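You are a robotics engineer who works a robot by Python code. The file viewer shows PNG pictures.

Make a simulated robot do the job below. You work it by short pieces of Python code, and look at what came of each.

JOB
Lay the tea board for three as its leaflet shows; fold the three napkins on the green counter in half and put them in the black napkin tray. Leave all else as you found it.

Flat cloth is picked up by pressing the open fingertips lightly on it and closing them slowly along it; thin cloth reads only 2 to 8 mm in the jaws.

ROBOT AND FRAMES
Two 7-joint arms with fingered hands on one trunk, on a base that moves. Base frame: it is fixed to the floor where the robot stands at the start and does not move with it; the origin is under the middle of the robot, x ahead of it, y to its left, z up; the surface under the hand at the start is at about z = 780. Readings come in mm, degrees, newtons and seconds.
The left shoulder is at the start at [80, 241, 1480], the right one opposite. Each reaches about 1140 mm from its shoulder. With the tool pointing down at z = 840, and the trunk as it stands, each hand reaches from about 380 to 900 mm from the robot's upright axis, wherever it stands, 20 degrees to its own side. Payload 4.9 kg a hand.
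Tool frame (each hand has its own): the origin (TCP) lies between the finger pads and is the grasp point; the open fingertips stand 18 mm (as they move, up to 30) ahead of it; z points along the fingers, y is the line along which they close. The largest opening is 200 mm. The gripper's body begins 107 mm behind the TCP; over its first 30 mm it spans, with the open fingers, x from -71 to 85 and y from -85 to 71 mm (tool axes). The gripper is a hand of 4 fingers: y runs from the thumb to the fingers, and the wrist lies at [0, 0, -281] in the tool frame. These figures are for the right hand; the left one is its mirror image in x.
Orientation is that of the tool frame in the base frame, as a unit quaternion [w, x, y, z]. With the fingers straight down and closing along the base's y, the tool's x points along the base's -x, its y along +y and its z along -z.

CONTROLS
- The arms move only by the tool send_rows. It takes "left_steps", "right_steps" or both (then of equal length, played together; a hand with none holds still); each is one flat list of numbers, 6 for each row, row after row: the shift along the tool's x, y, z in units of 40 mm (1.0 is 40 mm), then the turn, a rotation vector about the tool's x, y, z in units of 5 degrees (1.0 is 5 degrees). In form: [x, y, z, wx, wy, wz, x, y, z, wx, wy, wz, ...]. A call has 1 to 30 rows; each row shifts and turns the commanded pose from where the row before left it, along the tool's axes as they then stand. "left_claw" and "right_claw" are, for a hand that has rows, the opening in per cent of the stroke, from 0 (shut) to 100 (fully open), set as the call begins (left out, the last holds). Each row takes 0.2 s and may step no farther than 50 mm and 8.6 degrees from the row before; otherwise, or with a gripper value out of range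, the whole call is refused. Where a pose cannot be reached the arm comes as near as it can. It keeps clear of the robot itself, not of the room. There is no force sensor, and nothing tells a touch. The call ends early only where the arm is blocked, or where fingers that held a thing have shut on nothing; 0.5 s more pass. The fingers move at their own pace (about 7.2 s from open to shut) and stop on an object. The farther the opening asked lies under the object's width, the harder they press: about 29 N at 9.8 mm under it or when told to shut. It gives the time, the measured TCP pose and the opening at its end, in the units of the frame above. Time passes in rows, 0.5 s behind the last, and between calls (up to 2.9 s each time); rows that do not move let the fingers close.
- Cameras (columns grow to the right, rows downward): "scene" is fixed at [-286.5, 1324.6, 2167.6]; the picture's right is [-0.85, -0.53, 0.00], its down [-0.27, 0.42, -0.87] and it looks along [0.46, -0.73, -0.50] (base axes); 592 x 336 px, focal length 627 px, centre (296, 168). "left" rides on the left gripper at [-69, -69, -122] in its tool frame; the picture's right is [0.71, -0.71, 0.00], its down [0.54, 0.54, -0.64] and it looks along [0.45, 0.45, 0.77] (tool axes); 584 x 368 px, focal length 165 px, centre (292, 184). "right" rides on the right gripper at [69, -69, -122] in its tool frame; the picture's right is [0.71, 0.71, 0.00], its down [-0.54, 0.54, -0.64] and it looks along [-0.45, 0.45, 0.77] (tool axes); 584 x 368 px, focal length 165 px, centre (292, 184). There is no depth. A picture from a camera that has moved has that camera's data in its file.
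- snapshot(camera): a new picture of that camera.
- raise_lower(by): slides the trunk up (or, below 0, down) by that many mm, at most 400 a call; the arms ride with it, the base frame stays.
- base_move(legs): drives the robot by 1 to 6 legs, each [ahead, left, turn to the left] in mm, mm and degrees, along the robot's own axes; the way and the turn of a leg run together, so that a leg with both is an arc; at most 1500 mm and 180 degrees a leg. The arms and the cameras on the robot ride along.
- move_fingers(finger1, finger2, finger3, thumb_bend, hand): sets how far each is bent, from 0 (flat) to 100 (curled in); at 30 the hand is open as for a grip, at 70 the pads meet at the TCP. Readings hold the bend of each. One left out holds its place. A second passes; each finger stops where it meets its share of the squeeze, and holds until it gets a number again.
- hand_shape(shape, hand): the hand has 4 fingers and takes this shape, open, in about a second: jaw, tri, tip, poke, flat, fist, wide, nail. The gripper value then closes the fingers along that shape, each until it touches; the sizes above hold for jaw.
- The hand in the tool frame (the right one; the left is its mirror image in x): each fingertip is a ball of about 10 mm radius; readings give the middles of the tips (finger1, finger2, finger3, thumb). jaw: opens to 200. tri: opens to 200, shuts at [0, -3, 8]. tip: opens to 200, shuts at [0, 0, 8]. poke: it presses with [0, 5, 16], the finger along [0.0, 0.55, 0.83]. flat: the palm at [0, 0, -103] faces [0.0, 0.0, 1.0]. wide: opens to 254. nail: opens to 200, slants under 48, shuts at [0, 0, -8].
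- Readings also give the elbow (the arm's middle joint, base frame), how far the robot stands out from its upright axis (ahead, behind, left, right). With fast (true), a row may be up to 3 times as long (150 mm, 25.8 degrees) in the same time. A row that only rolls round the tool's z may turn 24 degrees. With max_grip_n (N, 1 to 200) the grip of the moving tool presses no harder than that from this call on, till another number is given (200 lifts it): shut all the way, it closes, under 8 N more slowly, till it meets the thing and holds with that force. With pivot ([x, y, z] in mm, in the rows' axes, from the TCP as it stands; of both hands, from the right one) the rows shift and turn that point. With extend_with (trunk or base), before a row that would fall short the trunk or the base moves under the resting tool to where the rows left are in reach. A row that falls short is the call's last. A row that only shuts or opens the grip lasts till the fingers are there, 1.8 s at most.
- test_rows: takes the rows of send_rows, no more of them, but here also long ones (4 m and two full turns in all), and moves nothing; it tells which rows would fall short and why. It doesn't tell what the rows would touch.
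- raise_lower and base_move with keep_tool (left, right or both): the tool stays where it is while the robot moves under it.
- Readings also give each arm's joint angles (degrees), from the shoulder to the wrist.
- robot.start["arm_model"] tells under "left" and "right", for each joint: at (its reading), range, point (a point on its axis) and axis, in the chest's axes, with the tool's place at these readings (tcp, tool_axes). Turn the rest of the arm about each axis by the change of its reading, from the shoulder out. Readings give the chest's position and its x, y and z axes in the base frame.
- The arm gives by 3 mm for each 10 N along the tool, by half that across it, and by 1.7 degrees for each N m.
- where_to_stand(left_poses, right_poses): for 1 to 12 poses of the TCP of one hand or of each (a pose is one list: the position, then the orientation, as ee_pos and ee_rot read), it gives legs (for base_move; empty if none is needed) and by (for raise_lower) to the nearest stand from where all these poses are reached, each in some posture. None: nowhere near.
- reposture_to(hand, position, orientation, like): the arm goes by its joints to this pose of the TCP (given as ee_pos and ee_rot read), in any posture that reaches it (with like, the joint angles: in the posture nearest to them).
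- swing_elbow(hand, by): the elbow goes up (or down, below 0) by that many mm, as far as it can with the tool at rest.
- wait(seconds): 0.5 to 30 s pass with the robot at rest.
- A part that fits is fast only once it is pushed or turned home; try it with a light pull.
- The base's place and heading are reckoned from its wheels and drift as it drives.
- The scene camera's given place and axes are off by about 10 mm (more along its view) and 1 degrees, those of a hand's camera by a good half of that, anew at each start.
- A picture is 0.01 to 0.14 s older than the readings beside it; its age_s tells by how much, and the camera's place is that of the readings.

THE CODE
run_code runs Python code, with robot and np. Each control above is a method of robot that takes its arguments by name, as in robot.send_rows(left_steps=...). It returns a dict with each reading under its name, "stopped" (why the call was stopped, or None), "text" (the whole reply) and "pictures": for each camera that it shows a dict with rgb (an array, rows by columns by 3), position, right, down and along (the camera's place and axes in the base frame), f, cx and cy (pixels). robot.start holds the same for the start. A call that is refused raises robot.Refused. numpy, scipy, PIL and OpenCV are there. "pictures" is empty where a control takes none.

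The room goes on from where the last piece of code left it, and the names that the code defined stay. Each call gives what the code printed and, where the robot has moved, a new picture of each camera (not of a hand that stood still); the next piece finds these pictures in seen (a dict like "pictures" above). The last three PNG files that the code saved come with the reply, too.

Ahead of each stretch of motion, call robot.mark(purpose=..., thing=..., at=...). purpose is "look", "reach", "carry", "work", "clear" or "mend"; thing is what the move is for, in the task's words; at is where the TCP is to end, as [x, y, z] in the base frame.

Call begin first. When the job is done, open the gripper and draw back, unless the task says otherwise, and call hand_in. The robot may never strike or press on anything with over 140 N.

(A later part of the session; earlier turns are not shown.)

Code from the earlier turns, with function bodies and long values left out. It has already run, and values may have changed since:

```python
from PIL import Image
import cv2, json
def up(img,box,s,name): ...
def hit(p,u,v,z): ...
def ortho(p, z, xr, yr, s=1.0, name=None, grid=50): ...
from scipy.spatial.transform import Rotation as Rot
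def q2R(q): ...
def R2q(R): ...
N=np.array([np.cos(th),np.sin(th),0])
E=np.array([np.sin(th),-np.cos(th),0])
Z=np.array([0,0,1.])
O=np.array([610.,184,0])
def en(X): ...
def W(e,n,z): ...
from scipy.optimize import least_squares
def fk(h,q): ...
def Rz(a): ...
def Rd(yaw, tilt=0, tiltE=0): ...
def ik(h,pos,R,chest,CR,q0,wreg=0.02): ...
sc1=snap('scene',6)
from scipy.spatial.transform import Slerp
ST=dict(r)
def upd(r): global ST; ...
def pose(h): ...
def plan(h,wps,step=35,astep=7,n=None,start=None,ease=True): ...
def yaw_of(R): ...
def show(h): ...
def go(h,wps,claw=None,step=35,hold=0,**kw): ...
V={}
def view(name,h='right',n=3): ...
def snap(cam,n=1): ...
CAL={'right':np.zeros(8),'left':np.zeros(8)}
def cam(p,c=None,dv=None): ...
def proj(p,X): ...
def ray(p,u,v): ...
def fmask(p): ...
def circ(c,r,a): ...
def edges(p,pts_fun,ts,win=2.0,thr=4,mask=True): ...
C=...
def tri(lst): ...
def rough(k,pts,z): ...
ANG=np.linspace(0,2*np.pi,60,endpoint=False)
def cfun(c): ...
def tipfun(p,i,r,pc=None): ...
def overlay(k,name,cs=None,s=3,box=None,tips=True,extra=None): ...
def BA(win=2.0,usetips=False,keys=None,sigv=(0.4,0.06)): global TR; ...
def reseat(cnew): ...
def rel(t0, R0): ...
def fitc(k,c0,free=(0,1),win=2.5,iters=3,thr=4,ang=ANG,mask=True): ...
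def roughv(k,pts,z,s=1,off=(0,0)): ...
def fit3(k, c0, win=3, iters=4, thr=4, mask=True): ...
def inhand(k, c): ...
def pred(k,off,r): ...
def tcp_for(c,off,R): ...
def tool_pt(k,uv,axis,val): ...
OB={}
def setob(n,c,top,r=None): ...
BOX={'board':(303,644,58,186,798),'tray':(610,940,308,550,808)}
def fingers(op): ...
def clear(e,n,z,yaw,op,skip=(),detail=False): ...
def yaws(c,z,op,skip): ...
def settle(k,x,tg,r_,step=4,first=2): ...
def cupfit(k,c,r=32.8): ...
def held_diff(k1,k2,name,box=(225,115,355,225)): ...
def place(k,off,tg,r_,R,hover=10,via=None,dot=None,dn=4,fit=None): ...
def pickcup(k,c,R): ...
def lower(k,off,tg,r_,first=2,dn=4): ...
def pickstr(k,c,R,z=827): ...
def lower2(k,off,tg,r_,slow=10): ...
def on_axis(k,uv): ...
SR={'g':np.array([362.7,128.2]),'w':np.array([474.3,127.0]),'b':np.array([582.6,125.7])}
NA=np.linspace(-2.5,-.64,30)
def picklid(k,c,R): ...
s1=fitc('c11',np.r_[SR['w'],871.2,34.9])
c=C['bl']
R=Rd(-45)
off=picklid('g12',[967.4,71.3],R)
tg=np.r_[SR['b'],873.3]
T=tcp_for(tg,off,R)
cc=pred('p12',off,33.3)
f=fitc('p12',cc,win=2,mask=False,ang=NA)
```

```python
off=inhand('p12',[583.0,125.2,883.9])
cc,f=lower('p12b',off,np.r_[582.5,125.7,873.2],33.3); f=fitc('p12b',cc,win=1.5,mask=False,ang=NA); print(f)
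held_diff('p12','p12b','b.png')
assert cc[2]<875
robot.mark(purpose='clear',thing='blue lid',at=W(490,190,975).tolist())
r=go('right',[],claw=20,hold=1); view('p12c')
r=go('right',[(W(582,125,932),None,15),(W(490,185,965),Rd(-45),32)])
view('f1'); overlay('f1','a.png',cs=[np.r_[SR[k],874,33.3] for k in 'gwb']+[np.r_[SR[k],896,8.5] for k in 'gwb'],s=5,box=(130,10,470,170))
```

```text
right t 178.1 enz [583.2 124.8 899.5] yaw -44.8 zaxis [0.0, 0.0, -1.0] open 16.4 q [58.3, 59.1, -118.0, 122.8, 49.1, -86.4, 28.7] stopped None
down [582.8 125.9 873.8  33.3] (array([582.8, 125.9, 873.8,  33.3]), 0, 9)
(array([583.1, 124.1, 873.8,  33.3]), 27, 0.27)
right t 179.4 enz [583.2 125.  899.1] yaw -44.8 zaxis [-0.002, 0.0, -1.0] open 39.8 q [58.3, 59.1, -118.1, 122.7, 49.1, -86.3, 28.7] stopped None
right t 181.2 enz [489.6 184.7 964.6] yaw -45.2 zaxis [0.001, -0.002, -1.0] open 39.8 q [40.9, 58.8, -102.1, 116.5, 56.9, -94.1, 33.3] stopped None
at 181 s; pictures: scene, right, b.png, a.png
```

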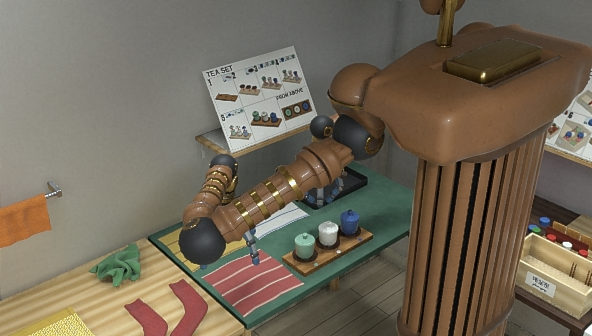

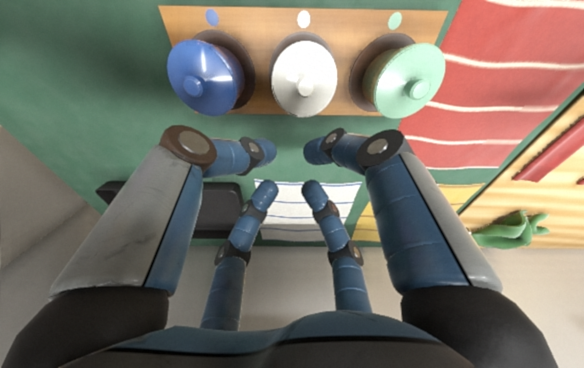

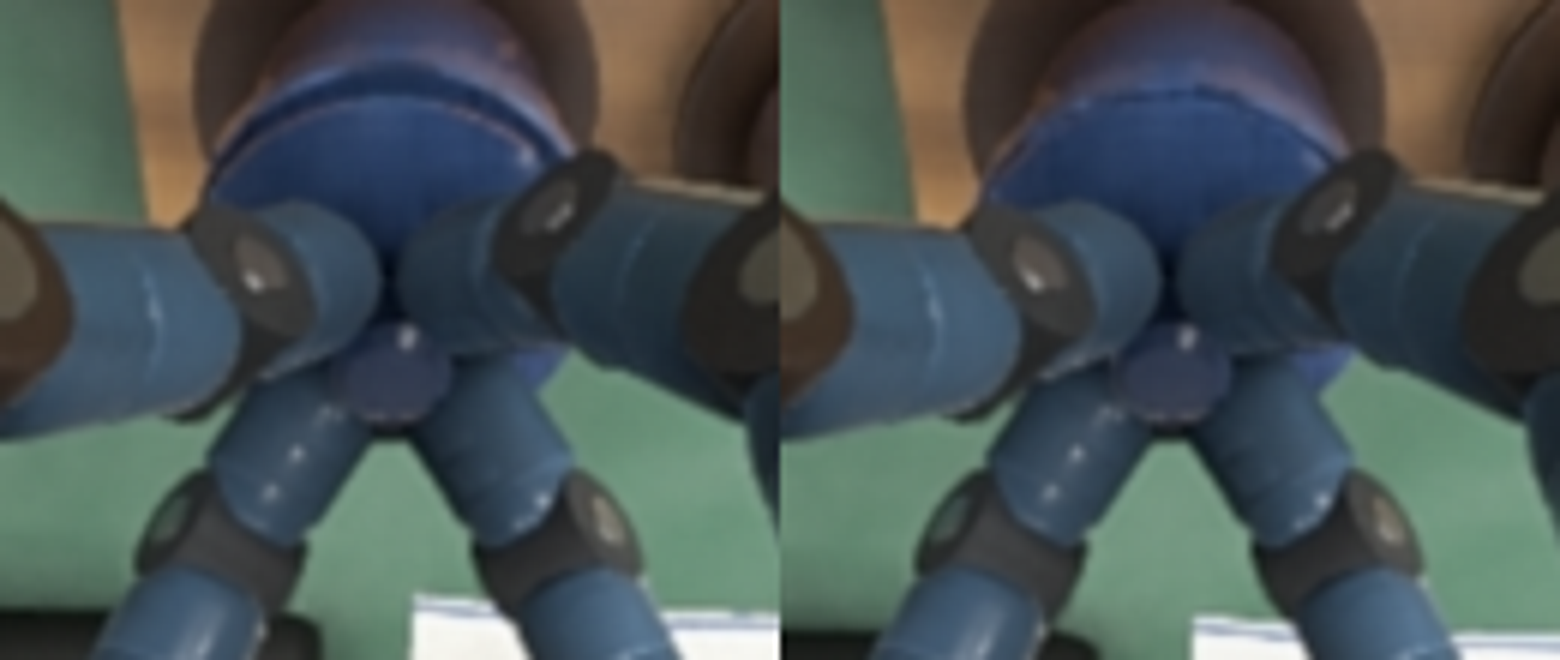

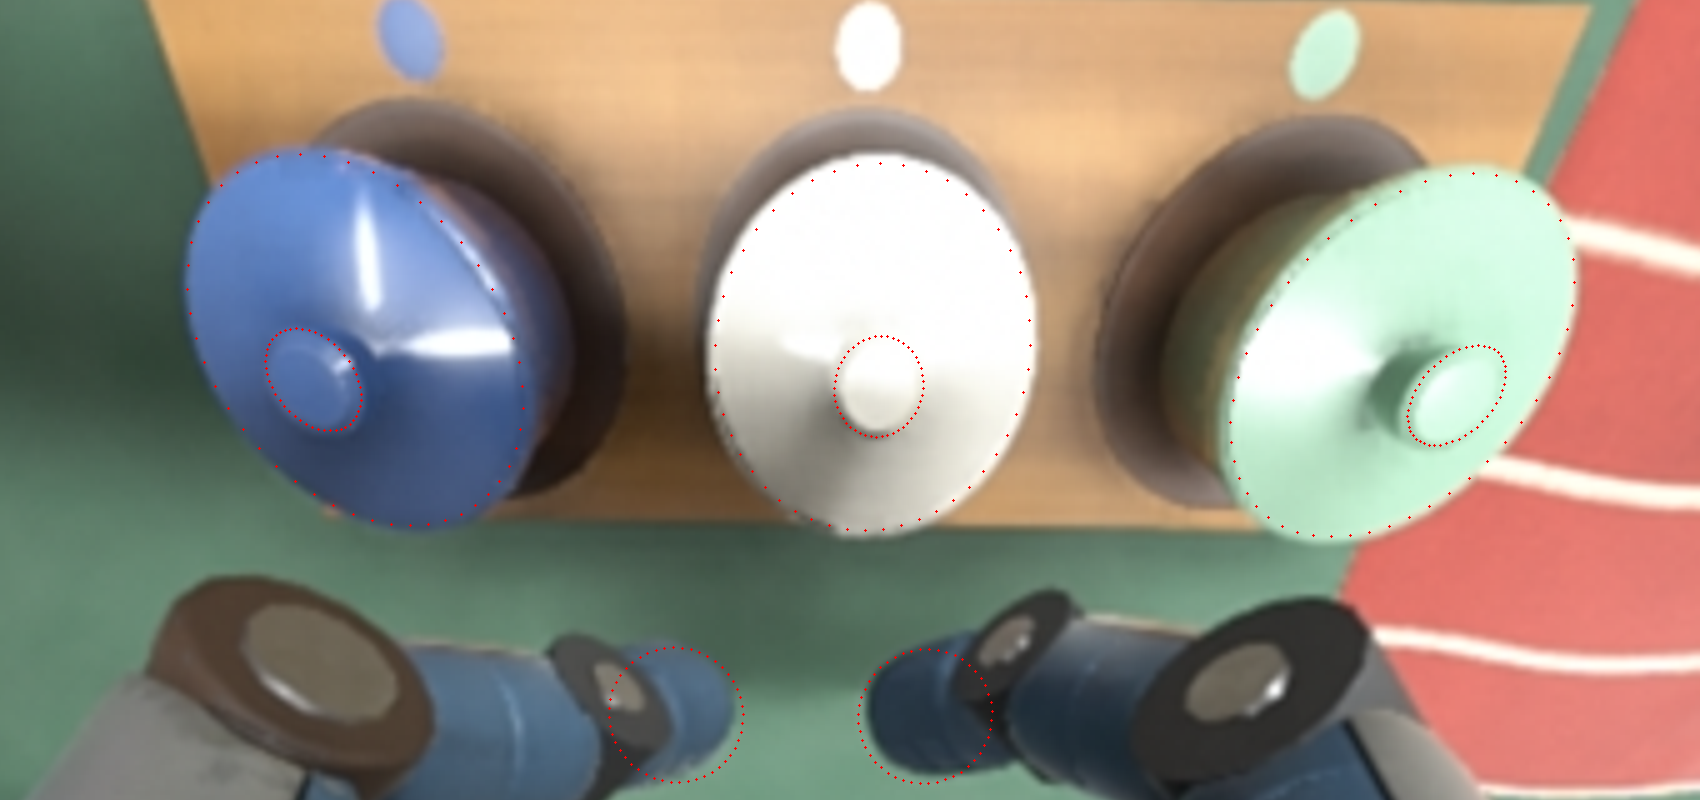

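```python
def H(k,uv,z=780,s=3): return en(hit(cam(V[k],dv=V[k].get('dv')),uv[0]/s,uv[1]/s,z))
P={}
P['rnr']=[H('p1',(1206,143)),H('a5',(1347,115))]
P['rfr']=[H('v3',(1083,461)),H('c1',(1046,594)),H('c4',(1038,547))]
P['rfl']=[H('v3',(1627,482)),H('c1',(1518,605)),H('c4',(1470,555)),H('c10',(1386,535))]
P['rnl']=[H('p10b',(583,60),s=1),H('v2',(1737,410))]
P['wnr']=[H('v3',(481,524)),H('v2',(688,562)),H('a4',(938,590))]
P['wnl']=[H('v3',(988,542)),H('a2',(1126,619))]
P['wfl']=[H('v3',(926,779)),H('v2',(897,777)),H('c1',(921,827))]
P['wfr']=[H('a4',(904,782)),H('a2',(742,806)),H('c4',(641,784))]
P['ynr']=[H('v3',(1070,536)),H('c4',(1032,598))]
P['yfr']=[H('v3',(979,777)),H('c4',(971,785))]
P['ynl']=[H('c10',(1350,581)),H('a2',(1620,626))]
for k,v in P.items(): print(k,np.array(v).tolist() and [np.round(a[:2]).tolist() for a in v])
print('tri rfr',tri([('v3',(1083,461)),('c1',(1046,594)),('c4',(1038,547)),('v2',(1077,609)),('a7',(1594,598))]))
print('tri wnr',tri([('v3',(481,524)),('v2',(688,562)),('a4',(938,590)),('v1',(784,607)),('a7',(1101,640)),('a9',(1600,548))]))
print('tray far',H('a11',(1505,686),808.6),H('a9',(932,775),808.6),H('a6',(730,755),808.6),H('a4',(872,787),808.6),'floor',H('a9',(940,742),781),H('a11',(1470,645),781))
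print('counter',H('a11',(798,724),778.5),H('a8',(45,210),778.5),H('a9',(801,793),778.5),H('a11',(1700,729),778.5),H('v3',(1000,800),778.5))
def orth2(p,z,er,nr,s=1.5,name=None,grid=50):
    es=np.arange(er[0],er[1],1/s); ns=np.arange(nr[1],nr[0],-1/s); Ee,Nn=np.meshgrid(es,ns)
    Pp=O+Ee[...,None]*E+Nn[...,None]*N+z*Z
    uv=proj(p,Pp).astype(np.float32); uv[(Pp-p['position'])@p['along']<=1]=-100
    im=np.ascontiguousarray(cv2.remap(p['rgb'],uv[...,0]-.5,uv[...,1]-.5,cv2.INTER_CUBIC))
    if grid:
        ov=im.copy()
        for x in range(int(np.ceil(nr[0]/grid))*grid,int(nr[1])+1,grid):
            r=int(round((nr[1]-x)*s)); cv2.line(ov,(0,r),(im.shape[1],r),(0,255,255),1)
            for a in(im,ov): cv2.putText(a,str(x),(2,r-2),0,0.45,(255,0,255),1)
        for y in range(int(np.ceil(er[0]/grid))*grid,int(er[1])+1,grid):
            c=int(round((y-er[0])*s)); cv2.line(ov,(c,0),(c,im.shape[0]),(0,255,255),1)
            for a in(im,ov): cv2.putText(a,str(y),(c+2,12),0,0.45,(255,0,255),1)
        im=cv2.addWeighted(im,.75,ov,.25,0)
    if name: Image.fromarray(im).save(name)
    return im
view('L0','left'); up(V['L0']['rgb'],(0,0,584,368),3,'a.png')
up(sc1['rgb'],(140,100,420,336),5,'b.png')
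```

```text
rnr [[280.0, 39.0], [281.0, 39.0]]
rfr [[290.0, 290.0], [291.0, 289.0], [291.0, 290.0]]
rfl [[40.0, 298.0], [41.0, 298.0], [41.0, 297.0], [39.0, 298.0]]
rnl [[33.0, 50.0], [32.0, 47.0]]
wnr [[571.0, 327.0], [573.0, 327.0], [574.0, 327.0]]
wnl [[325.0, 336.0], [325.0, 335.0]]
wfl [[337.0, 582.0], [337.0, 579.0], [337.0, 578.0]]
wfr [[584.0, 573.0], [583.0, 572.0], [603.0, 575.0]]
ynr [[285.0, 332.0], [286.0, 331.0]]
yfr [[294.0, 578.0], [294.0, 580.0]]
ynl [[37.0, 340.0], [38.0, 340.0]]
tri rfr [290.3 290.7 778.9]
tri wnr [573.7 330.1 777.3]
tray far [612.4 527.3 808.6] [917.8 516.8 808.6] [919.4 516.2 808.6] [613.7 522.3 808.6] floor [908.9 520.5 781. ] [608.5 524.8 781. ]
counter [1025.2  614.9  778.5] [1011.3    5.7  778.5] [1024.5  610.9  778.5] [358.4 624.5 778.5] [269.3 622.3 778.5]
at 181 s; pictures: a.png, b.png
```

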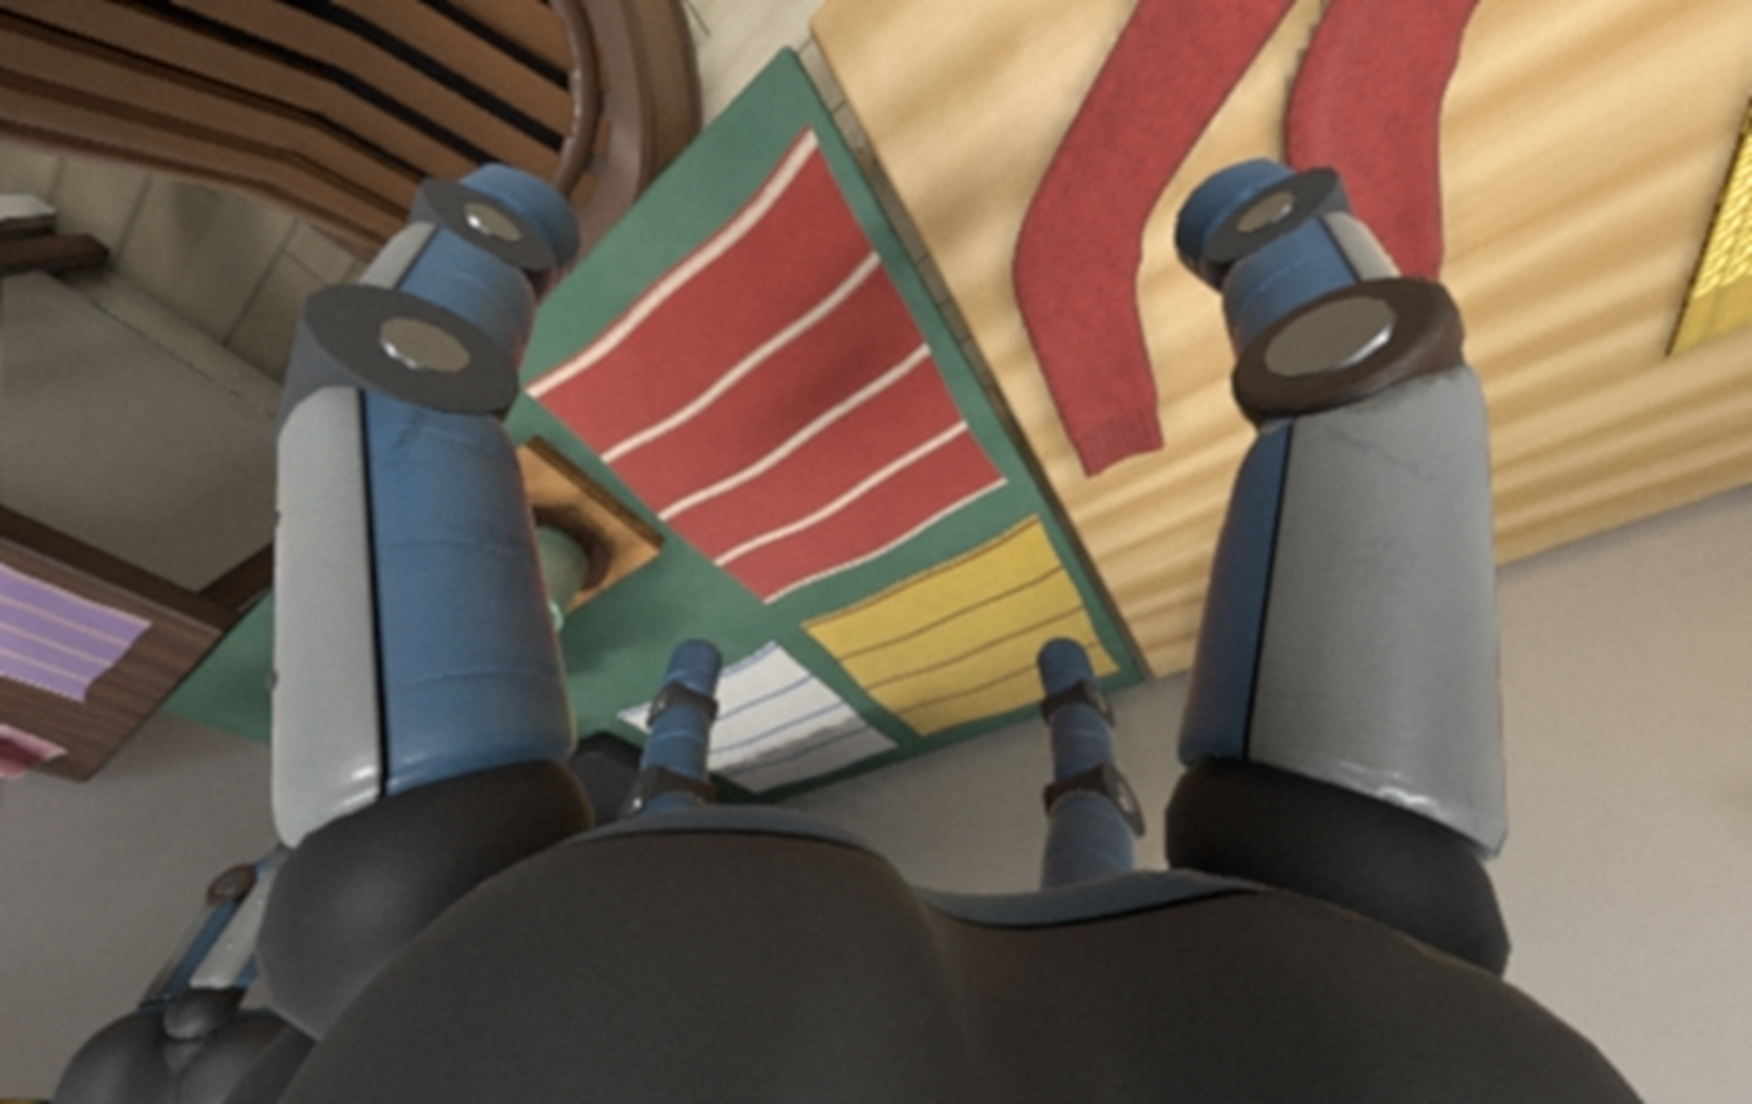

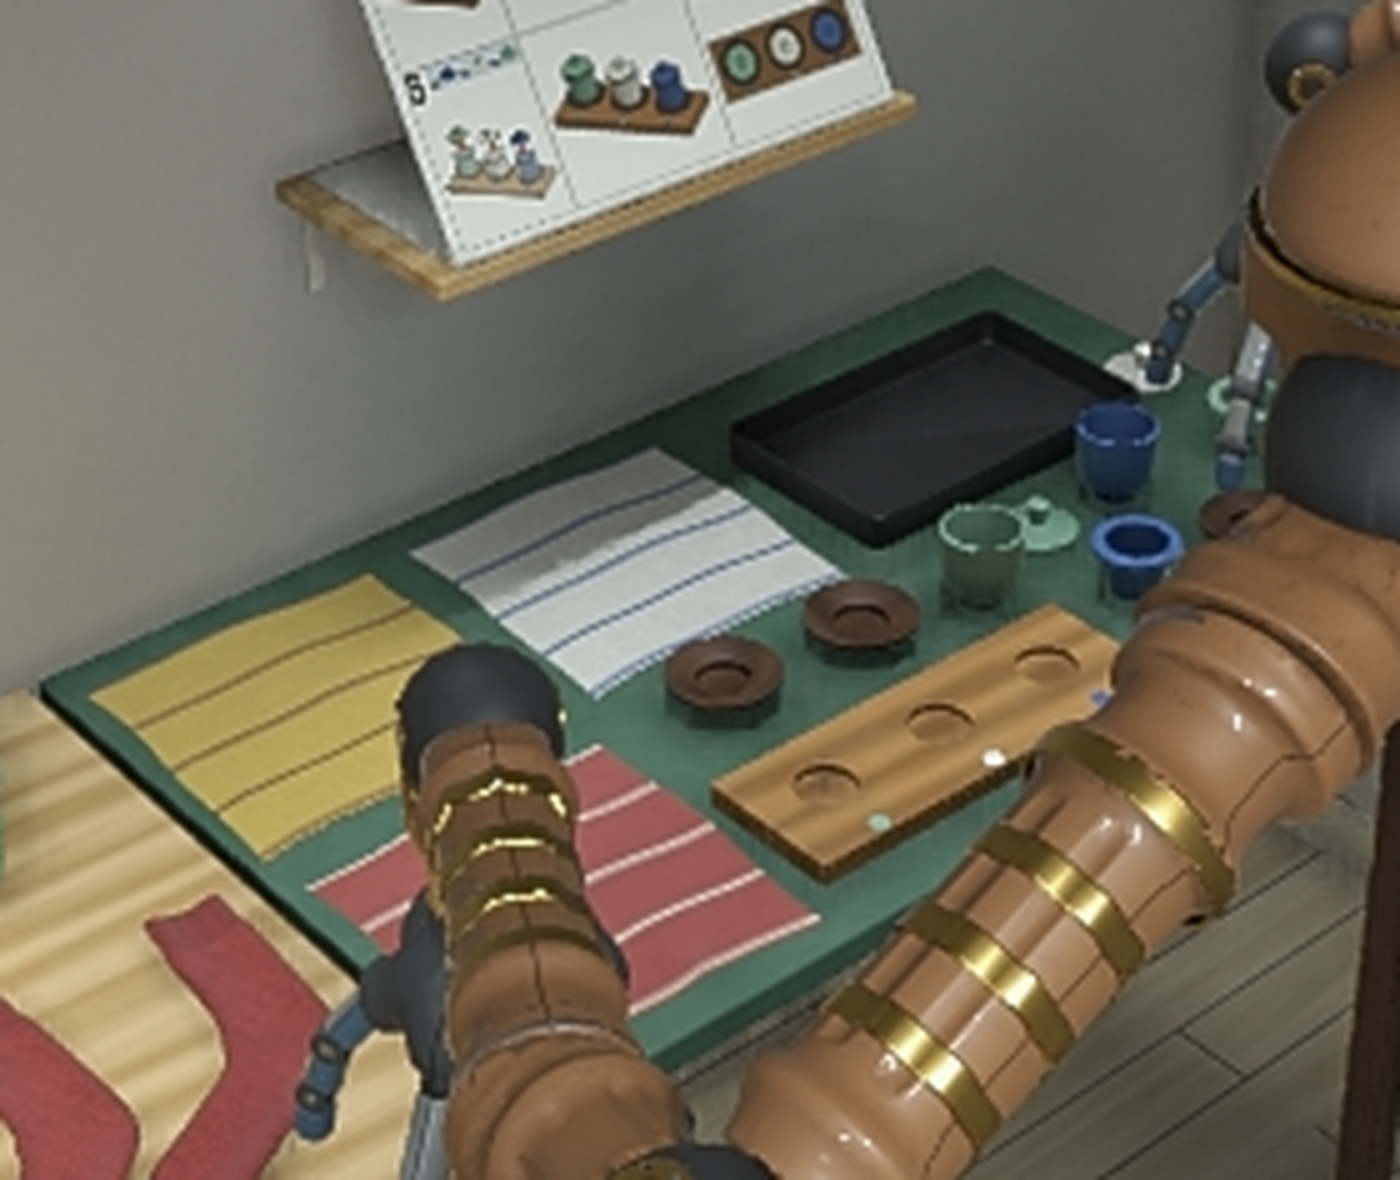

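```python
K=dict(rnr=(280.5,39,779.5),rfr=(290.5,290,779.5),rfl=(40.5,298,779.5),rnl=(32.5,49,779.5),wnr=(573,328,779.5),wnl=(325,336,779.5),wfl=(337,581,779.5),wfr=(584,574,779.5),ynr=(285.5,332,779.5),yfr=(294,580,779.5),ynl=(37.5,340.5,779.5),
 dg=C['dg'][:3],dw=C['dw'][:3],rg=C['rg'][:3],rw=C['rw'][:3],rb=C['rb'][:3],cfr=(1025,613,778.5),gc=(630,239,843.6),bc=(820,274,843.6),bs=(730,170,822))
so=dict(rnr=(821,917),rfr=(599,744),rfl=(305,887),wnr=(850,576),wnl=(596,699),wfl=(411,553),wfr=(654,447),yfr=(368,574),ynl=(264,860),dg=(880,822),dw=(993,758),rg=(826,783),rw=(940,722),rb=(1047,664),cfr=(990,266),gc=(982,526),bc=(1118,423),bs=(1137,540))
sc1['h']='scene'; CAL['scene']=np.zeros(8)
def f(c): 
    p=cam(sc1,c); return np.r_[c/np.array([10,10,25,1,1,1,.01,.01]),np.concatenate([(proj(p,W(*K[n]))-(np.array(uv)/5+[140,100]))/.4 for n,uv in so.items()])]
s=least_squares(f,np.zeros(8)); CAL['scene']=s.x; print(s.x,np.sqrt(np.mean(s.fun[8:]**2))*.4)
pS=cam(sc1)
def SH(uv,z): return en(hit(pS,uv[0]/5+140,uv[1]/5+100,z))
print('yfl',SH((90,695),779.5),'counter',SH((41,684),778.5),'tray',[SH(uv,808.6) for uv in [(730,428),(990,311),(1138,397),(878,520)]])
for nw in (625,635,650):
    d=ray(pS,277/5+140,183/5+100); k=((W(0,nw,0)-pS['position'])@N)/(d@N); X=en(pS['position']+k*d)
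    d=ray(pS,316/5+140,290/5+100); k=((W(0,nw-10,0)-pS['position'])@N)/(d@N); Xb=en(pS['position']+k*d)
    print(nw,X,SH((443,285),X[2]),SH((915,97),X[2]),'bracket',Xb)
lo=dict(rnl=(811,125),rfl=(1008,484),rfr=(767,604),ynl=(1036,514),ynr=(800,625),yfr=(923,737),wnl=(773,641),wnr=(616,714),wfl=(897,745))
pL=V['L0']
tipo={0:None}
def f(c):
    p=cam(pL,c); res=[c/np.array([4,4,8,.7,.7,.7,.01,.01])]
    res+=[(proj(p,W(*K[n]))-np.array(uv)/3)/.6 for n,uv in lo.items()]
    uv=sorted([proj(p,pL['t']+pL['R']@t) for t in pL['tips']],key=lambda a:a[0])
    res+=[(u-np.array(o)/3)/w for u,o,w in zip(uv,[(524,218),(695,665),(1061,663),(1232,212)],(2,.6,.6,2))]
    return np.concatenate(res)
s=least_squares(f,np.zeros(8)); CAL['left']=s.x; print(s.x,s.fun[8:])
print('yfl',H('L0',(1118,671),779.5),'counter',H('L0',(790,45),778.5),H('L0',(1146,679),778.5))
orth2(cam(V['L0']),779.5,(-150,650),(-30,650),1.5,'a.png')
show('left')
```

```text
[-18.5  -0.   28.1   0.3   0.7   0.4   0.    0. ] 0.2591800828368886
yfl [ 48.6 587.1 779.5] counter [ 29.4 624.7 778.5] tray [array([619.9, 520.9, 808.6]), array([921.7, 517.3, 808.6]), array([908.3, 329.3, 808.6]), array([614.5, 337.6, 808.6])]
625 [ 271.   625.  1113.8] [ 267.8  417.2 1113.8] [ 723.6  417.7 1113.8] bracket [ 290.5  615.  1020.9]
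635 [ 277.2  635.  1107.9] [ 274.   426.  1107.9] [ 732.3  426.6 1107.9] bracket [ 296.9  625.  1014.5]
650 [ 286.5  650.  1099.2] [ 283.3  439.3 1099.2] [ 745.5  439.8 1099.2] bracket [ 306.4  640.  1004.9]
[ 1.6  4.3  5.  -0.1 -0.7  0.2  0.   0. ] [-0.3  1.9  0.8 -1.9 -0.4 -0.5 -0.4  0.7 -0.5  0.  -0.2 -1.2 -0.2  0.5  0.6 -0.1 -1.2  0.1 -1.   0.7 -0.8 -1.2  1.6  0.5  0.8  0.1]
yfl [ 48.9 588.2 779.5] counter [ 21.2  20.5 778.5] [ 28.1 622.1 778.5]
left t 181.2 enz [ 58.3 145.2 989.5] yaw -169.6 zaxis [-0.0, 0.002, -1.0] open 200.1 q [82.8, 70.1, -109.7, 126.2, 62.1, -86.7, -32.2] stopped None
at 181 s; pictures: a.png
```

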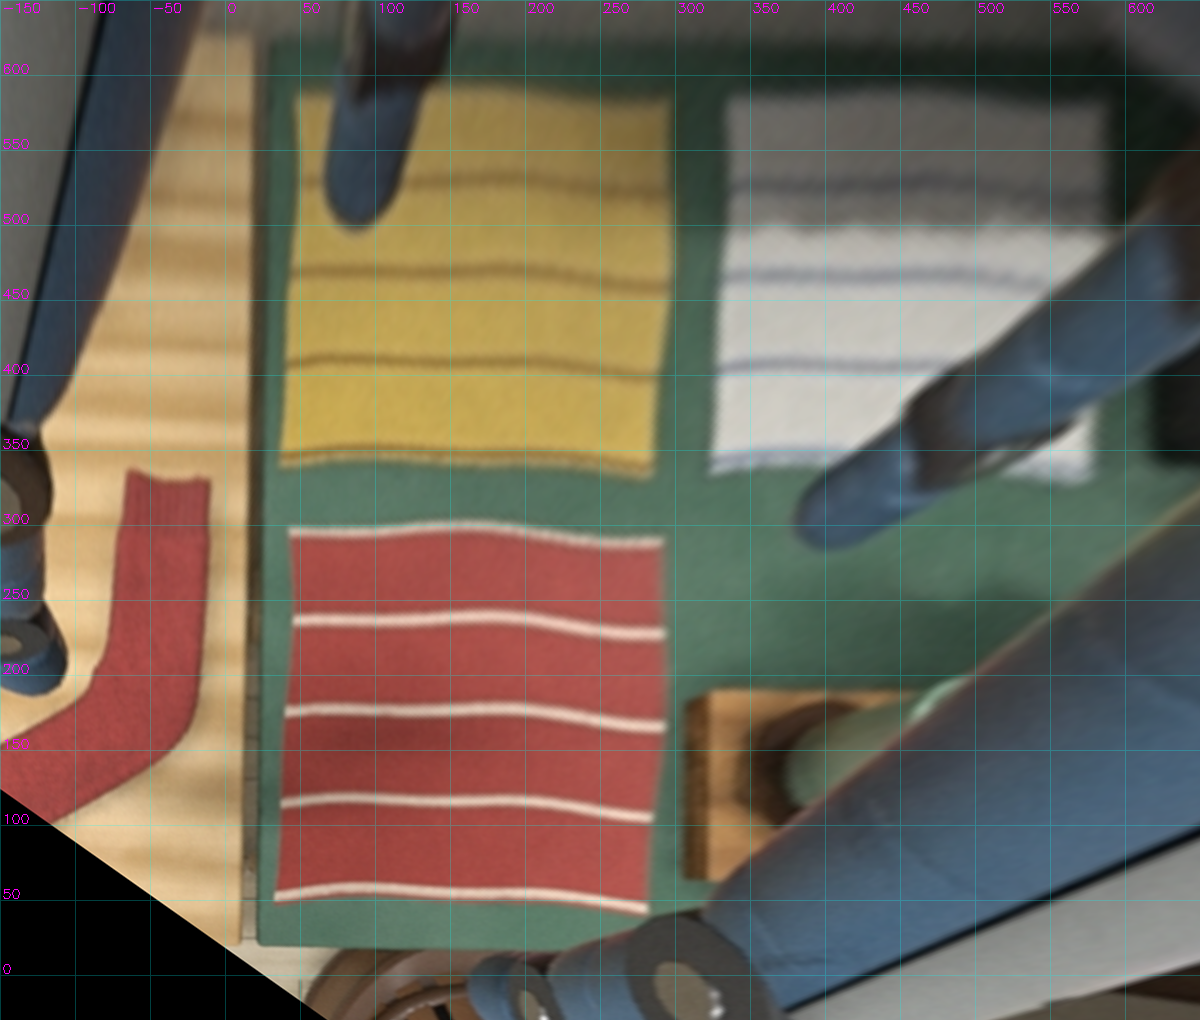

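```python
robot.mark(purpose='reach',thing='red napkin',at=W(255,165,797).tolist())
r=upd(robot.hand_shape(shape='tip',hand='left')); print(ST['left_fingertips'],ST['left_bend'],ST['left_opening'])
r=upd(robot.hand_shape(shape='tip',hand='right')); print(ST['right_fingertips'],ST['right_bend'],ST['right_opening'])
view('t0'); view('L1','left')
up(V['t0']['rgb'],(0,0,584,368),2,'a.png')
```

```text
[[-143.0, 0.9, -11.8], [0.0, 109.7, 8.1], [142.7, -0.2, -10.8], [0.1, -110.0, 7.7]] [0.0, 30.0, 0.0, 30.0] 200.1
[[138.4, 0.9, -6.6], [0.1, 107.5, 8.0], [-138.9, -0.6, -6.6], [0.4, -109.7, 8.8]] [10.0, 31.0, 0.0, 31.0] 193.4
at 183 s; pictures: scene, right, a.png
```

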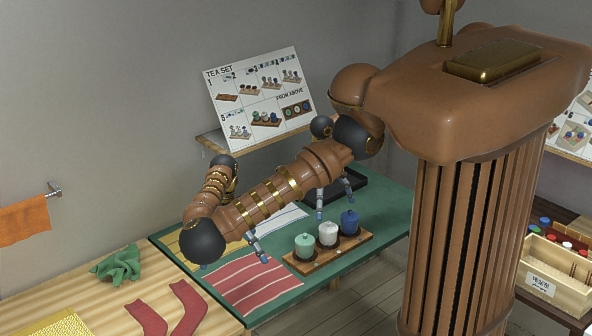

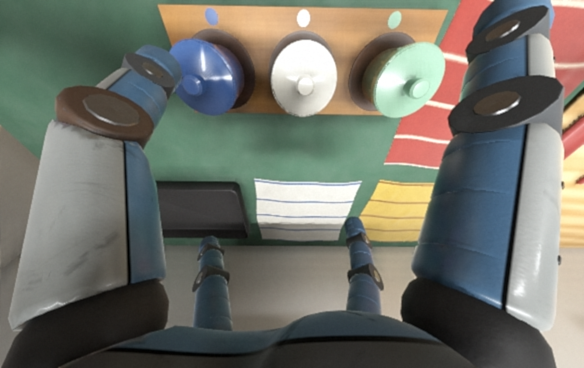

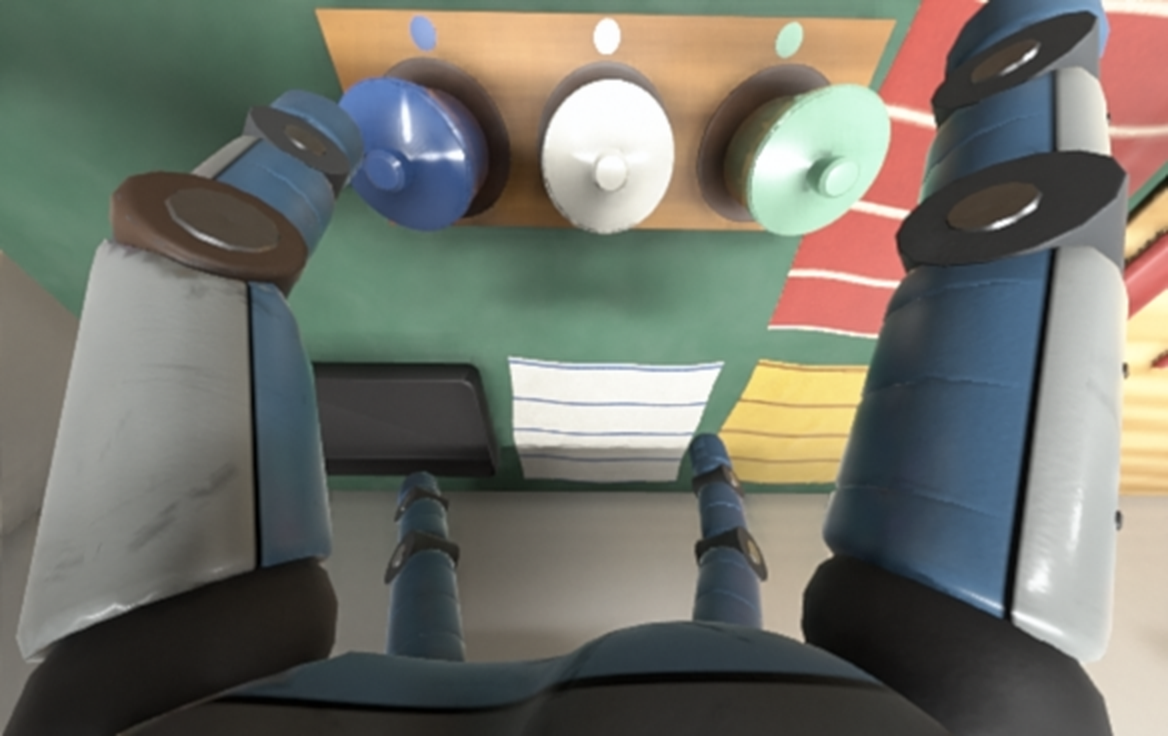

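```python
EN=np.array([E,N,Z])
def spheres(h,p,R,op,elbow=None):
    F=fingers(op); L=[]
    for sg in(1,-1): L.append(np.c_[np.zeros(len(F)),sg*F[:,0],F[:,1],F[:,2]])
    Ks=np.array([[145,-13,10.5],[128,-38,14],[103,-68,17],[55,-125,18]]); s=np.linspace(0,3,25); Fs=np.stack([np.interp(s,range(4),Ks[:,i]) for i in range(3)],1)
    for sg in(1,-1): L.append(np.c_[sg*Fs[:,0],np.zeros(len(Fs)),Fs[:,1],Fs[:,2]])
    sx=1 if h=='right' else -1
    L.append([[sx*69,-69,-122,17],[sx*50,-50,-140,18]])
    L.append([[40*np.cos(a),40*np.sin(a),-140,33] for a in np.arange(8)*np.pi/4])
    L.append([[0,0,z,40] for z in(-170,-200,-230,-255,-281)])
    A=np.concatenate(L); X=p+A[:,:3]@R.T; rad=A[:,3]
    if elbow is not None:
        w=p+R@[0,0,-281]; s=np.linspace(0,1,14)[:,None]; X=np.r_[X,w+s*(elbow-w)]; rad=np.r_[rad,np.linspace(42,55,14)]
    return en(X),rad
def dbox(X,b): 
    lo=np.array(b[0::2]);hi=np.array(b[1::2]); return np.linalg.norm(np.maximum(np.maximum(lo-X,X-hi),0),axis=1)
BX=dict(shelf=(265,745,414,640,1090,1400),brL=(285,305,520,640,1010,1095),brR=(700,725,520,640,1010,1095),board=(303,644,58,186,700,798),trN=(609,921,333,341,700,809),trF=(609,921,516,525,700,809),trL=(609,617,333,525,700,809),trR=(912,921,333,525,700,809),wall=(-500,1500,622,700,700,2000),sock=(-160,-10,50,335,700,792))
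CY=[(SR[k][0],SR[k][1],t,r_) for k in 'gwb' for t,r_ in((812,45),(876,35),(883,18),(898,9))]
def envclear(X,rad):
    out={k:np.min(dbox(X,b)-rad) for k,b in BX.items()}
    out['stack']=min(np.min(np.hypot(np.maximum(np.hypot(X[:,0]-a,X[:,1]-b)-r_,0),np.maximum(X[:,2]-t,0))-rad) for a,b,t,r_ in CY)
    return out
def path(h,wps,n,start=None):
    p,R=start or pose(h); P=np.array([p]+[w[0] for w in wps]); Rs=[R]
    for w in wps: Rs.append(Rs[-1] if w[1] is None else w[1])
    s=np.concatenate([[0]]+[i+np.arange(1,k+1)/k for i,k in enumerate(n)]); t=np.arange(len(P))
    return np.stack([np.interp(s,t,P[:,k]) for k in range(3)],1),Slerp(t,Rot.from_matrix(np.array(Rs)))(s).as_matrix()
def torows(PP,RR):
    rows=[]
    for i in range(len(PP)-1): rows+=list(RR[i].T@(PP[i+1]-PP[i])/40)+list(np.degrees(Rot.from_matrix(RR[i].T@RR[i+1]).as_rotvec())/5)
    return [float(x) for x in rows]
def counts(wl,wr,steps,start):
    n=[]; prev=dict(start)
    for i in range(len(wl)):
        c=1
        for h,w in(('left',wl[i]),('right',wr[i])):
            R1=prev[h][1] if w[1] is None else w[1]
            c=max(c,np.linalg.norm(w[0]-prev[h][0])/steps[i],np.degrees(Rot.from_matrix(prev[h][1].T@R1).magnitude())/7); prev[h]=(w[0],R1)
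        n.append(int(np.ceil(c-1e-6)))
    return n
def check(wl,wr,steps,op,start=None,verbose=True):
    start=start or {h:pose(h) for h in('left','right')}; n=counts(wl,wr,steps,start)
    T={'left':path('left',wl,n,start['left']),'right':path('right',wr,n,start['right'])}
    ch=np.array(ST['chest position']); CRr=np.array(ST['chest axes']).T; q={h:np.array(ST[h+'_joint angles']) for h in T}
    worst={}; 
    for i in range(len(T['left'][0])):
        sp={}
        for h in T:
            q[h],err,el=ik(h,T[h][0][i],T[h][1][i],ch,CRr,q[h]); sp[h]=spheres(h,T[h][0][i],T[h][1][i],op,el)
            d=envclear(*sp[h]); d['reach']=25 if err<2 else -err
            for k,v in d.items():
                if v<worst.get((h,k),(25,))[0]: worst[(h,k)]=(round(float(v),1),i)
        D=np.linalg.norm(sp['left'][0][:,None]-sp['right'][0][None],axis=2)-sp['left'][1][:,None]-sp['right'][1][None]
        if D.min()<worst.get('hands',(40,))[0]: worst['hands']=(round(float(D.min()),1),i)
    if verbose: print('rows',n,worst,{h:np.round(v).tolist() for h,v in q.items()})
    return T
def go2(wl,wr,steps,claw=None,hold=0,test=False,**kw):
    start={h:pose(h) for h in('left','right')}; n=counts(wl,wr,steps,start) if wl else []
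    rl=(torows(*path('left',wl,n)) if wl else [])+[0.]*6*hold; rr=(torows(*path('right',wr,n)) if wl else [])+[0.]*6*hold
    if test: return robot.test_rows(left_steps=rl[:180],right_steps=rr[:180])['text']
    while rl:
        a=dict(left_steps=rl[:180],right_steps=rr[:180]); rl=rl[180:]; rr=rr[180:]
        if claw is not None:
            cl=claw if isinstance(claw,tuple) else (claw,claw); a.update(left_claw=cl[0],right_claw=cl[1]); claw=None
        r=upd(robot.send_rows(**a,**kw))
        if r['stopped']: print(r['text']); break
    show('left'); show('right'); return r
def HL(e,n,z,psi,t=0): return (W(e,n,z),Rd(180+psi,t))
def HR(e,n,z,psi,t=0): return (W(e,n,z),Rd(psi,t))
wl=[HL(50,165,950,14),HL(58,175,860,16),HL(60,175,797,16)]
wr=[HR(330,205,950,5),HR(258,166,860,16),HR(258,166,797,16)]
check(wl,wr,[35,25,15],60)
print(go2(wl,wr,[35,25,15],test=True))
st={'left':wl[-1],'right':wr[-1]}
seq=[(62,175,860,0),(66,250,960,10),(350,280,965,25),(665,300,960,40),(665,420,945,50),(665,490,922,55),(665,450,900,48),(665,400,862,30),(665,368,828,10)]
wl2=[HL(e,n+4,z,16,t) for e,n,z,t in seq]; wr2=[HR(e+198,n-4,z,16,t) for e,n,z,t in seq]
check(wl2,wr2,[30]*len(seq),10,st)
```

```text
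rows [8, 5, 5] {('right', 'stack'): (7.3, 18), ('right', 'board'): (-11.1, 18), 'hands': (38.9, 18), ('left', 'sock'): (10.9, 18)} {'left': [78.0, 58.0, -120.0, 103.0, 50.0, -74.0, -34.0], 'right': [3.0, 56.0, -105.0, 81.0, 57.0, -73.0, -18.0]}
every row is in reach
left fingertips at the last pose, as now bent (base frame): [[615.0, 76.0, 810.0], [760.0, -35.0, 790.0], [907.0, 73.0, 811.0], [762.0, 185.0, 790.0]]
right fingertips at the last pose, as now bent (base frame): [[553.0, -110.0, 805.0], [696.0, -2.0, 788.0], [834.0, -113.0, 803.0], [694.0, -222.0, 788.0]]
rows [3, 5, 10, 11, 5, 3, 2, 3, 3] {('left', 'sock'): (24.5, 0), ('right', 'board'): (3.6, 0), ('right', 'stack'): (7.3, 0), ('left', 'stack'): (12.4, 25), ('left', 'shelf'): (5.9, 33), ('left', 'trN'): (-2.6, 39), ('right', 'trN'): (-9.8, 39), ('right', 'trR'): (-1.5, 39), ('left', 'trL'): (19.3, 45)} {'left': [-20.0, 56.0, -72.0, 39.0, 46.0, -69.0, -13.0], 'right': [47.0, 87.0, -142.0, 81.0, 86.0, -30.0, -64.0]}
at 183 s; pictures: scene
```

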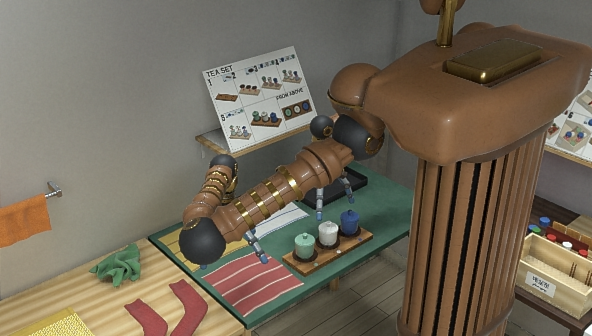

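```python
def HL(e,n,z,psi,t=0): return (W(e,n,z),Rd(90+psi,t))
def HR(e,n,z,psi,t=0): return (W(e,n,z),Rd(-90+psi,t))
print(np.round(EN@HL(0,0,0,16)[1],2).tolist())
wl=[HL(55,170,940,25),HL(60,175,860,16),HL(60,175,797,16)]
wr=[HR(300,200,945,18),HR(260,166,860,16),HR(260,166,797,16)]
check(wl,wr,[35,25,15],60)
print(go2(wl,wr,[35,25,15],test=True))
st={'left':wl[-1],'right':wr[-1]}
seq=[(62,175,860,0),(66,250,960,10),(350,280,965,25),(665,300,960,40),(665,420,945,50),(665,490,922,55),(665,450,900,48),(665,400,862,30),(665,368,828,10)]
wl2=[HL(e,n+4,z,16,t) for e,n,z,t in seq]; wr2=[HR(e+198,n-4,z,16,t) for e,n,z,t in seq]
_=check(wl2,wr2,[30]*len(seq),10,st)
for i in (3,4,5,6,7,8):
    print(seq[i],[{k:round(float(v)) for k,v in envclear(*spheres(h,*w[i],10)).items() if v<30} for h,w in(('left',wl2),('right',wr2))])
```

```text
[[0.96, 0.28, 0.0], [0.28, -0.96, 0.0], [0.0, 0.0, -1.0]]
rows [11, 4, 5] {'hands': (20.7, 15), ('right', 'stack'): (12.5, 20), ('left', 'sock'): (7.5, 20), ('right', 'board'): (12.8, 20)} {'left': [69.0, 70.0, -128.0, 103.0, 57.0, -61.0, -114.0], 'right': [5.0, 45.0, -92.0, 81.0, 45.0, -82.0, 64.0]}
every row is in reach
left fingertips at the last pose, as now bent (base frame): [[762.0, 221.0, 810.0], [650.0, 76.0, 789.0], [759.0, -71.0, 810.0], [870.0, 74.0, 789.0]]
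right fingertips at the last pose, as now bent (base frame): [[696.0, 29.0, 806.0], [804.0, -114.0, 789.0], [693.0, -252.0, 804.0], [584.0, -112.0, 788.0]]
rows [3, 5, 10, 11, 5, 3, 2, 3, 3] {('left', 'sock'): (7.5, 0), ('right', 'board'): (12.8, 0), ('right', 'stack'): (12.5, 0), 'hands': (21.4, 36), ('left', 'shelf'): (23.3, 36), ('left', 'trN'): (6.7, 45), ('right', 'trN'): (2.3, 45)} {'left': [-19.0, 60.0, -85.0, 38.0, 57.0, -66.0, -100.0], 'right': [56.0, 77.0, -125.0, 81.0, 73.0, -45.0, 21.0]}
(665, 300, 960, 40) [{}, {}]
(665, 420, 945, 50) [{}, {}]
(665, 490, 922, 55) [{'shelf': 25}, {}]
(665, 450, 900, 48) [{}, {}]
(665, 400, 862, 30) [{}, {}]
(665, 368, 828, 10) [{'trN': 7}, {'trN': 2}]
at 183 s; pictures: scene
```

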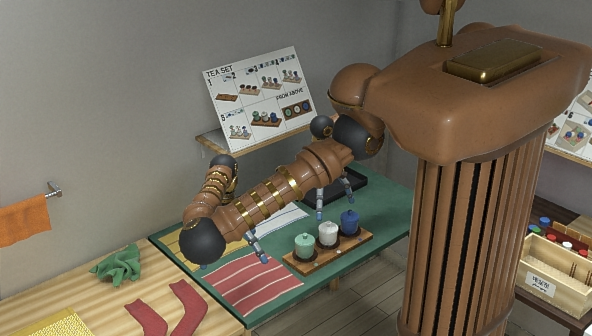

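```python
_=check(wl[:2],wr[:2],[24,14],200)
robot.mark(purpose='reach',thing='red napkin',at=W(260,166,797).tolist())
r=go2(wl[:2],wr[:2],[18,10],claw=29,max_grip_n=30)
view('r1R'); view('r1L','left'); print(ST['left_fingertips'],ST['right_fingertips'])
a=orth2(cam(V['r1R']),779.5,(-20,420),(0,400),1.8); b=orth2(cam(V['r1L']),779.5,(-120,320),(0,400),1.8)
Image.fromarray(np.concatenate([b,a],1)).save('a.png')
```

```text
rows [11, 8] {'hands': (28.0, 16)} {'left': [70.0, 75.0, -125.0, 110.0, 60.0, -65.0, -112.0], 'right': [7.0, 48.0, -90.0, 89.0, 48.0, -89.0, 66.0]}
left t 188.6 enz [ 61.1 175.5 860.6] yaw 105.8 zaxis [-0.002, 0.001, -1.0] open 57.7 q [70.8, 74.5, -125.2, 111.1, 59.9, -65.1, -112.3] stopped None
right t 188.6 enz [260.3 166.3 859.2] yaw -73.8 zaxis [0.001, 0.002, -1.0] open 57.3 q [6.8, 47.7, -90.6, 88.9, 47.4, -88.7, 66.9] stopped None
[[-146.3, -0.2, -13.2], [0.4, 38.7, 7.3], [145.9, 0.3, -13.4], [0.1, -39.0, 8.1]] [[145.9, -0.7, -13.5], [0.3, 37.7, 8.2], [-147.2, 0.4, -14.0], [0.1, -39.5, 8.1]]
at 189 s; pictures: scene, right, left, a.png
```

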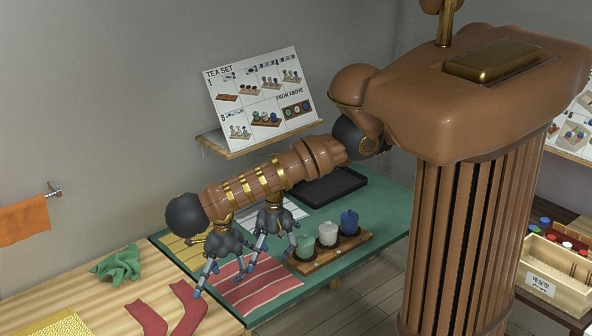

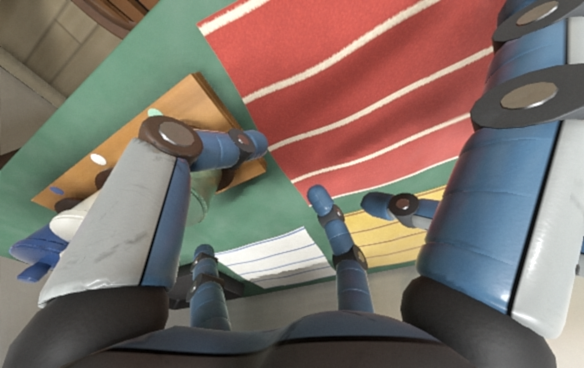

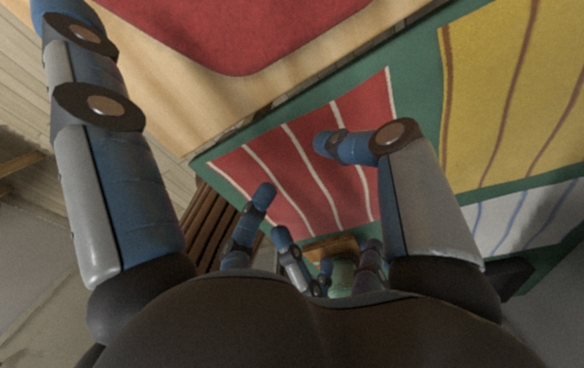

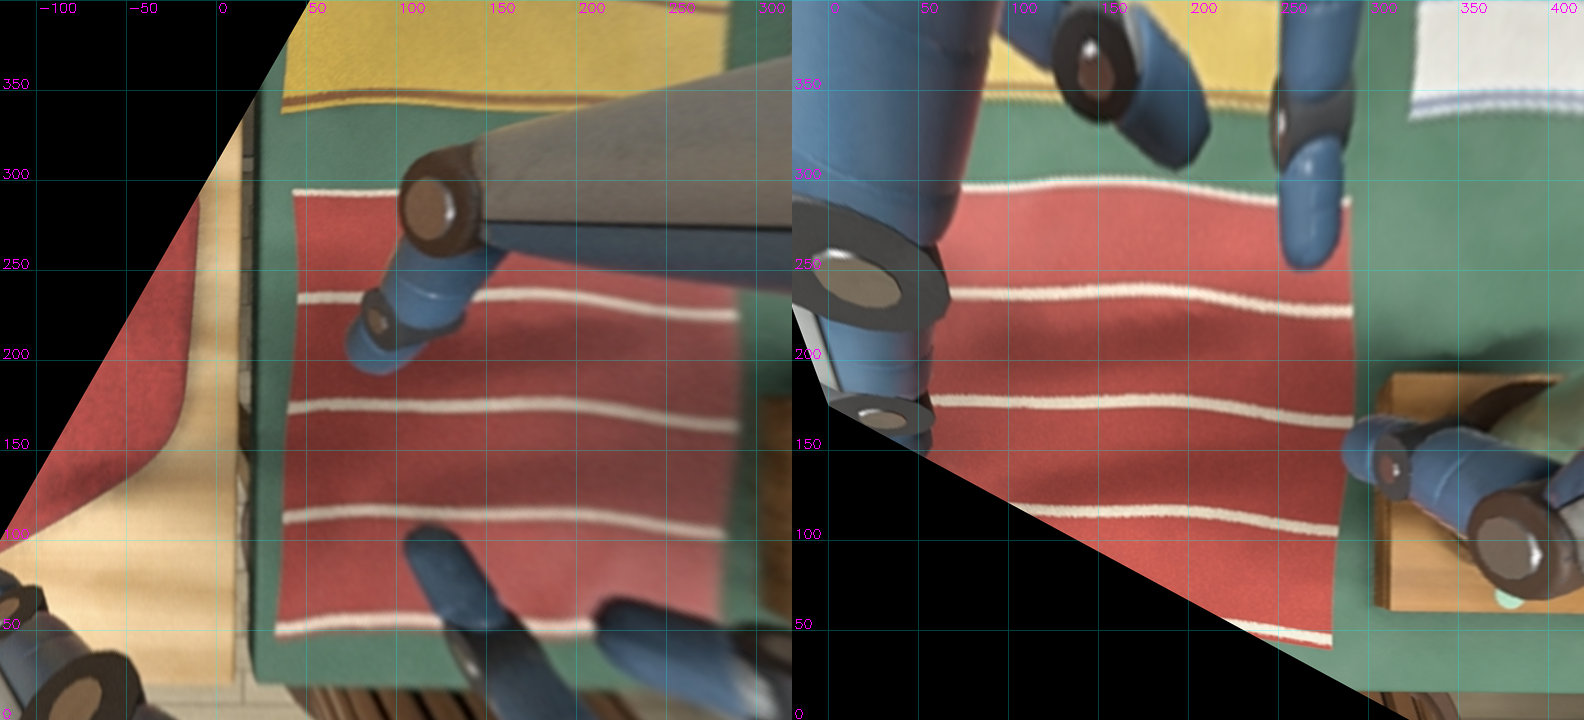

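```python
wl=[HL(64,173,808,16),HL(64,173,796,16)]; wr=[HR(262,166,808,16),HR(262,166,796,16)]
_=check(wl,wr,[14,4],58)
r=go2(wl,wr,[14,4]); print(ST['left_fingertips'],ST['right_fingertips'])
view('r2R'); view('r2L','left')
im=np.concatenate([V['r2L']['rgb'][60:290,140:440],V['r2R']['rgb'][60:290,140:440]],1); Image.fromarray(im).resize((1800,690),Image.BICUBIC).save('a.png')
```

```text
rows [4, 3] {'hands': (19.3, 7), ('right', 'stack'): (12.0, 7), ('right', 'board'): (12.3, 7), ('left', 'sock'): (6.5, 7)} {'left': [69.0, 69.0, -128.0, 104.0, 56.0, -62.0, -113.0], 'right': [6.0, 45.0, -92.0, 82.0, 45.0, -82.0, 64.0]}
left t 190.5 enz [ 64.3 173.  799.6] yaw 106.3 zaxis [-0.003, 0.004, -1.0] open 58.9 q [69.4, 69.5, -128.4, 104.2, 56.2, -61.5, -113.0] stopped None
right t 190.5 enz [262.5 166.1 799.6] yaw -74.0 zaxis [0.003, 0.001, -1.0] open 58.9 q [5.2, 45.0, -91.9, 81.5, 45.3, -82.8, 64.5] stopped None
[[-146.3, -0.2, -13.2], [0.4, 38.6, 7.4], [145.9, 0.3, -13.4], [0.1, -39.0, 8.1]] [[145.9, -0.7, -13.5], [0.3, 37.7, 8.2], [-147.2, 0.4, -14.0], [0.1, -39.5, 8.1]]
at 190 s; pictures: scene, right, left, a.png
```

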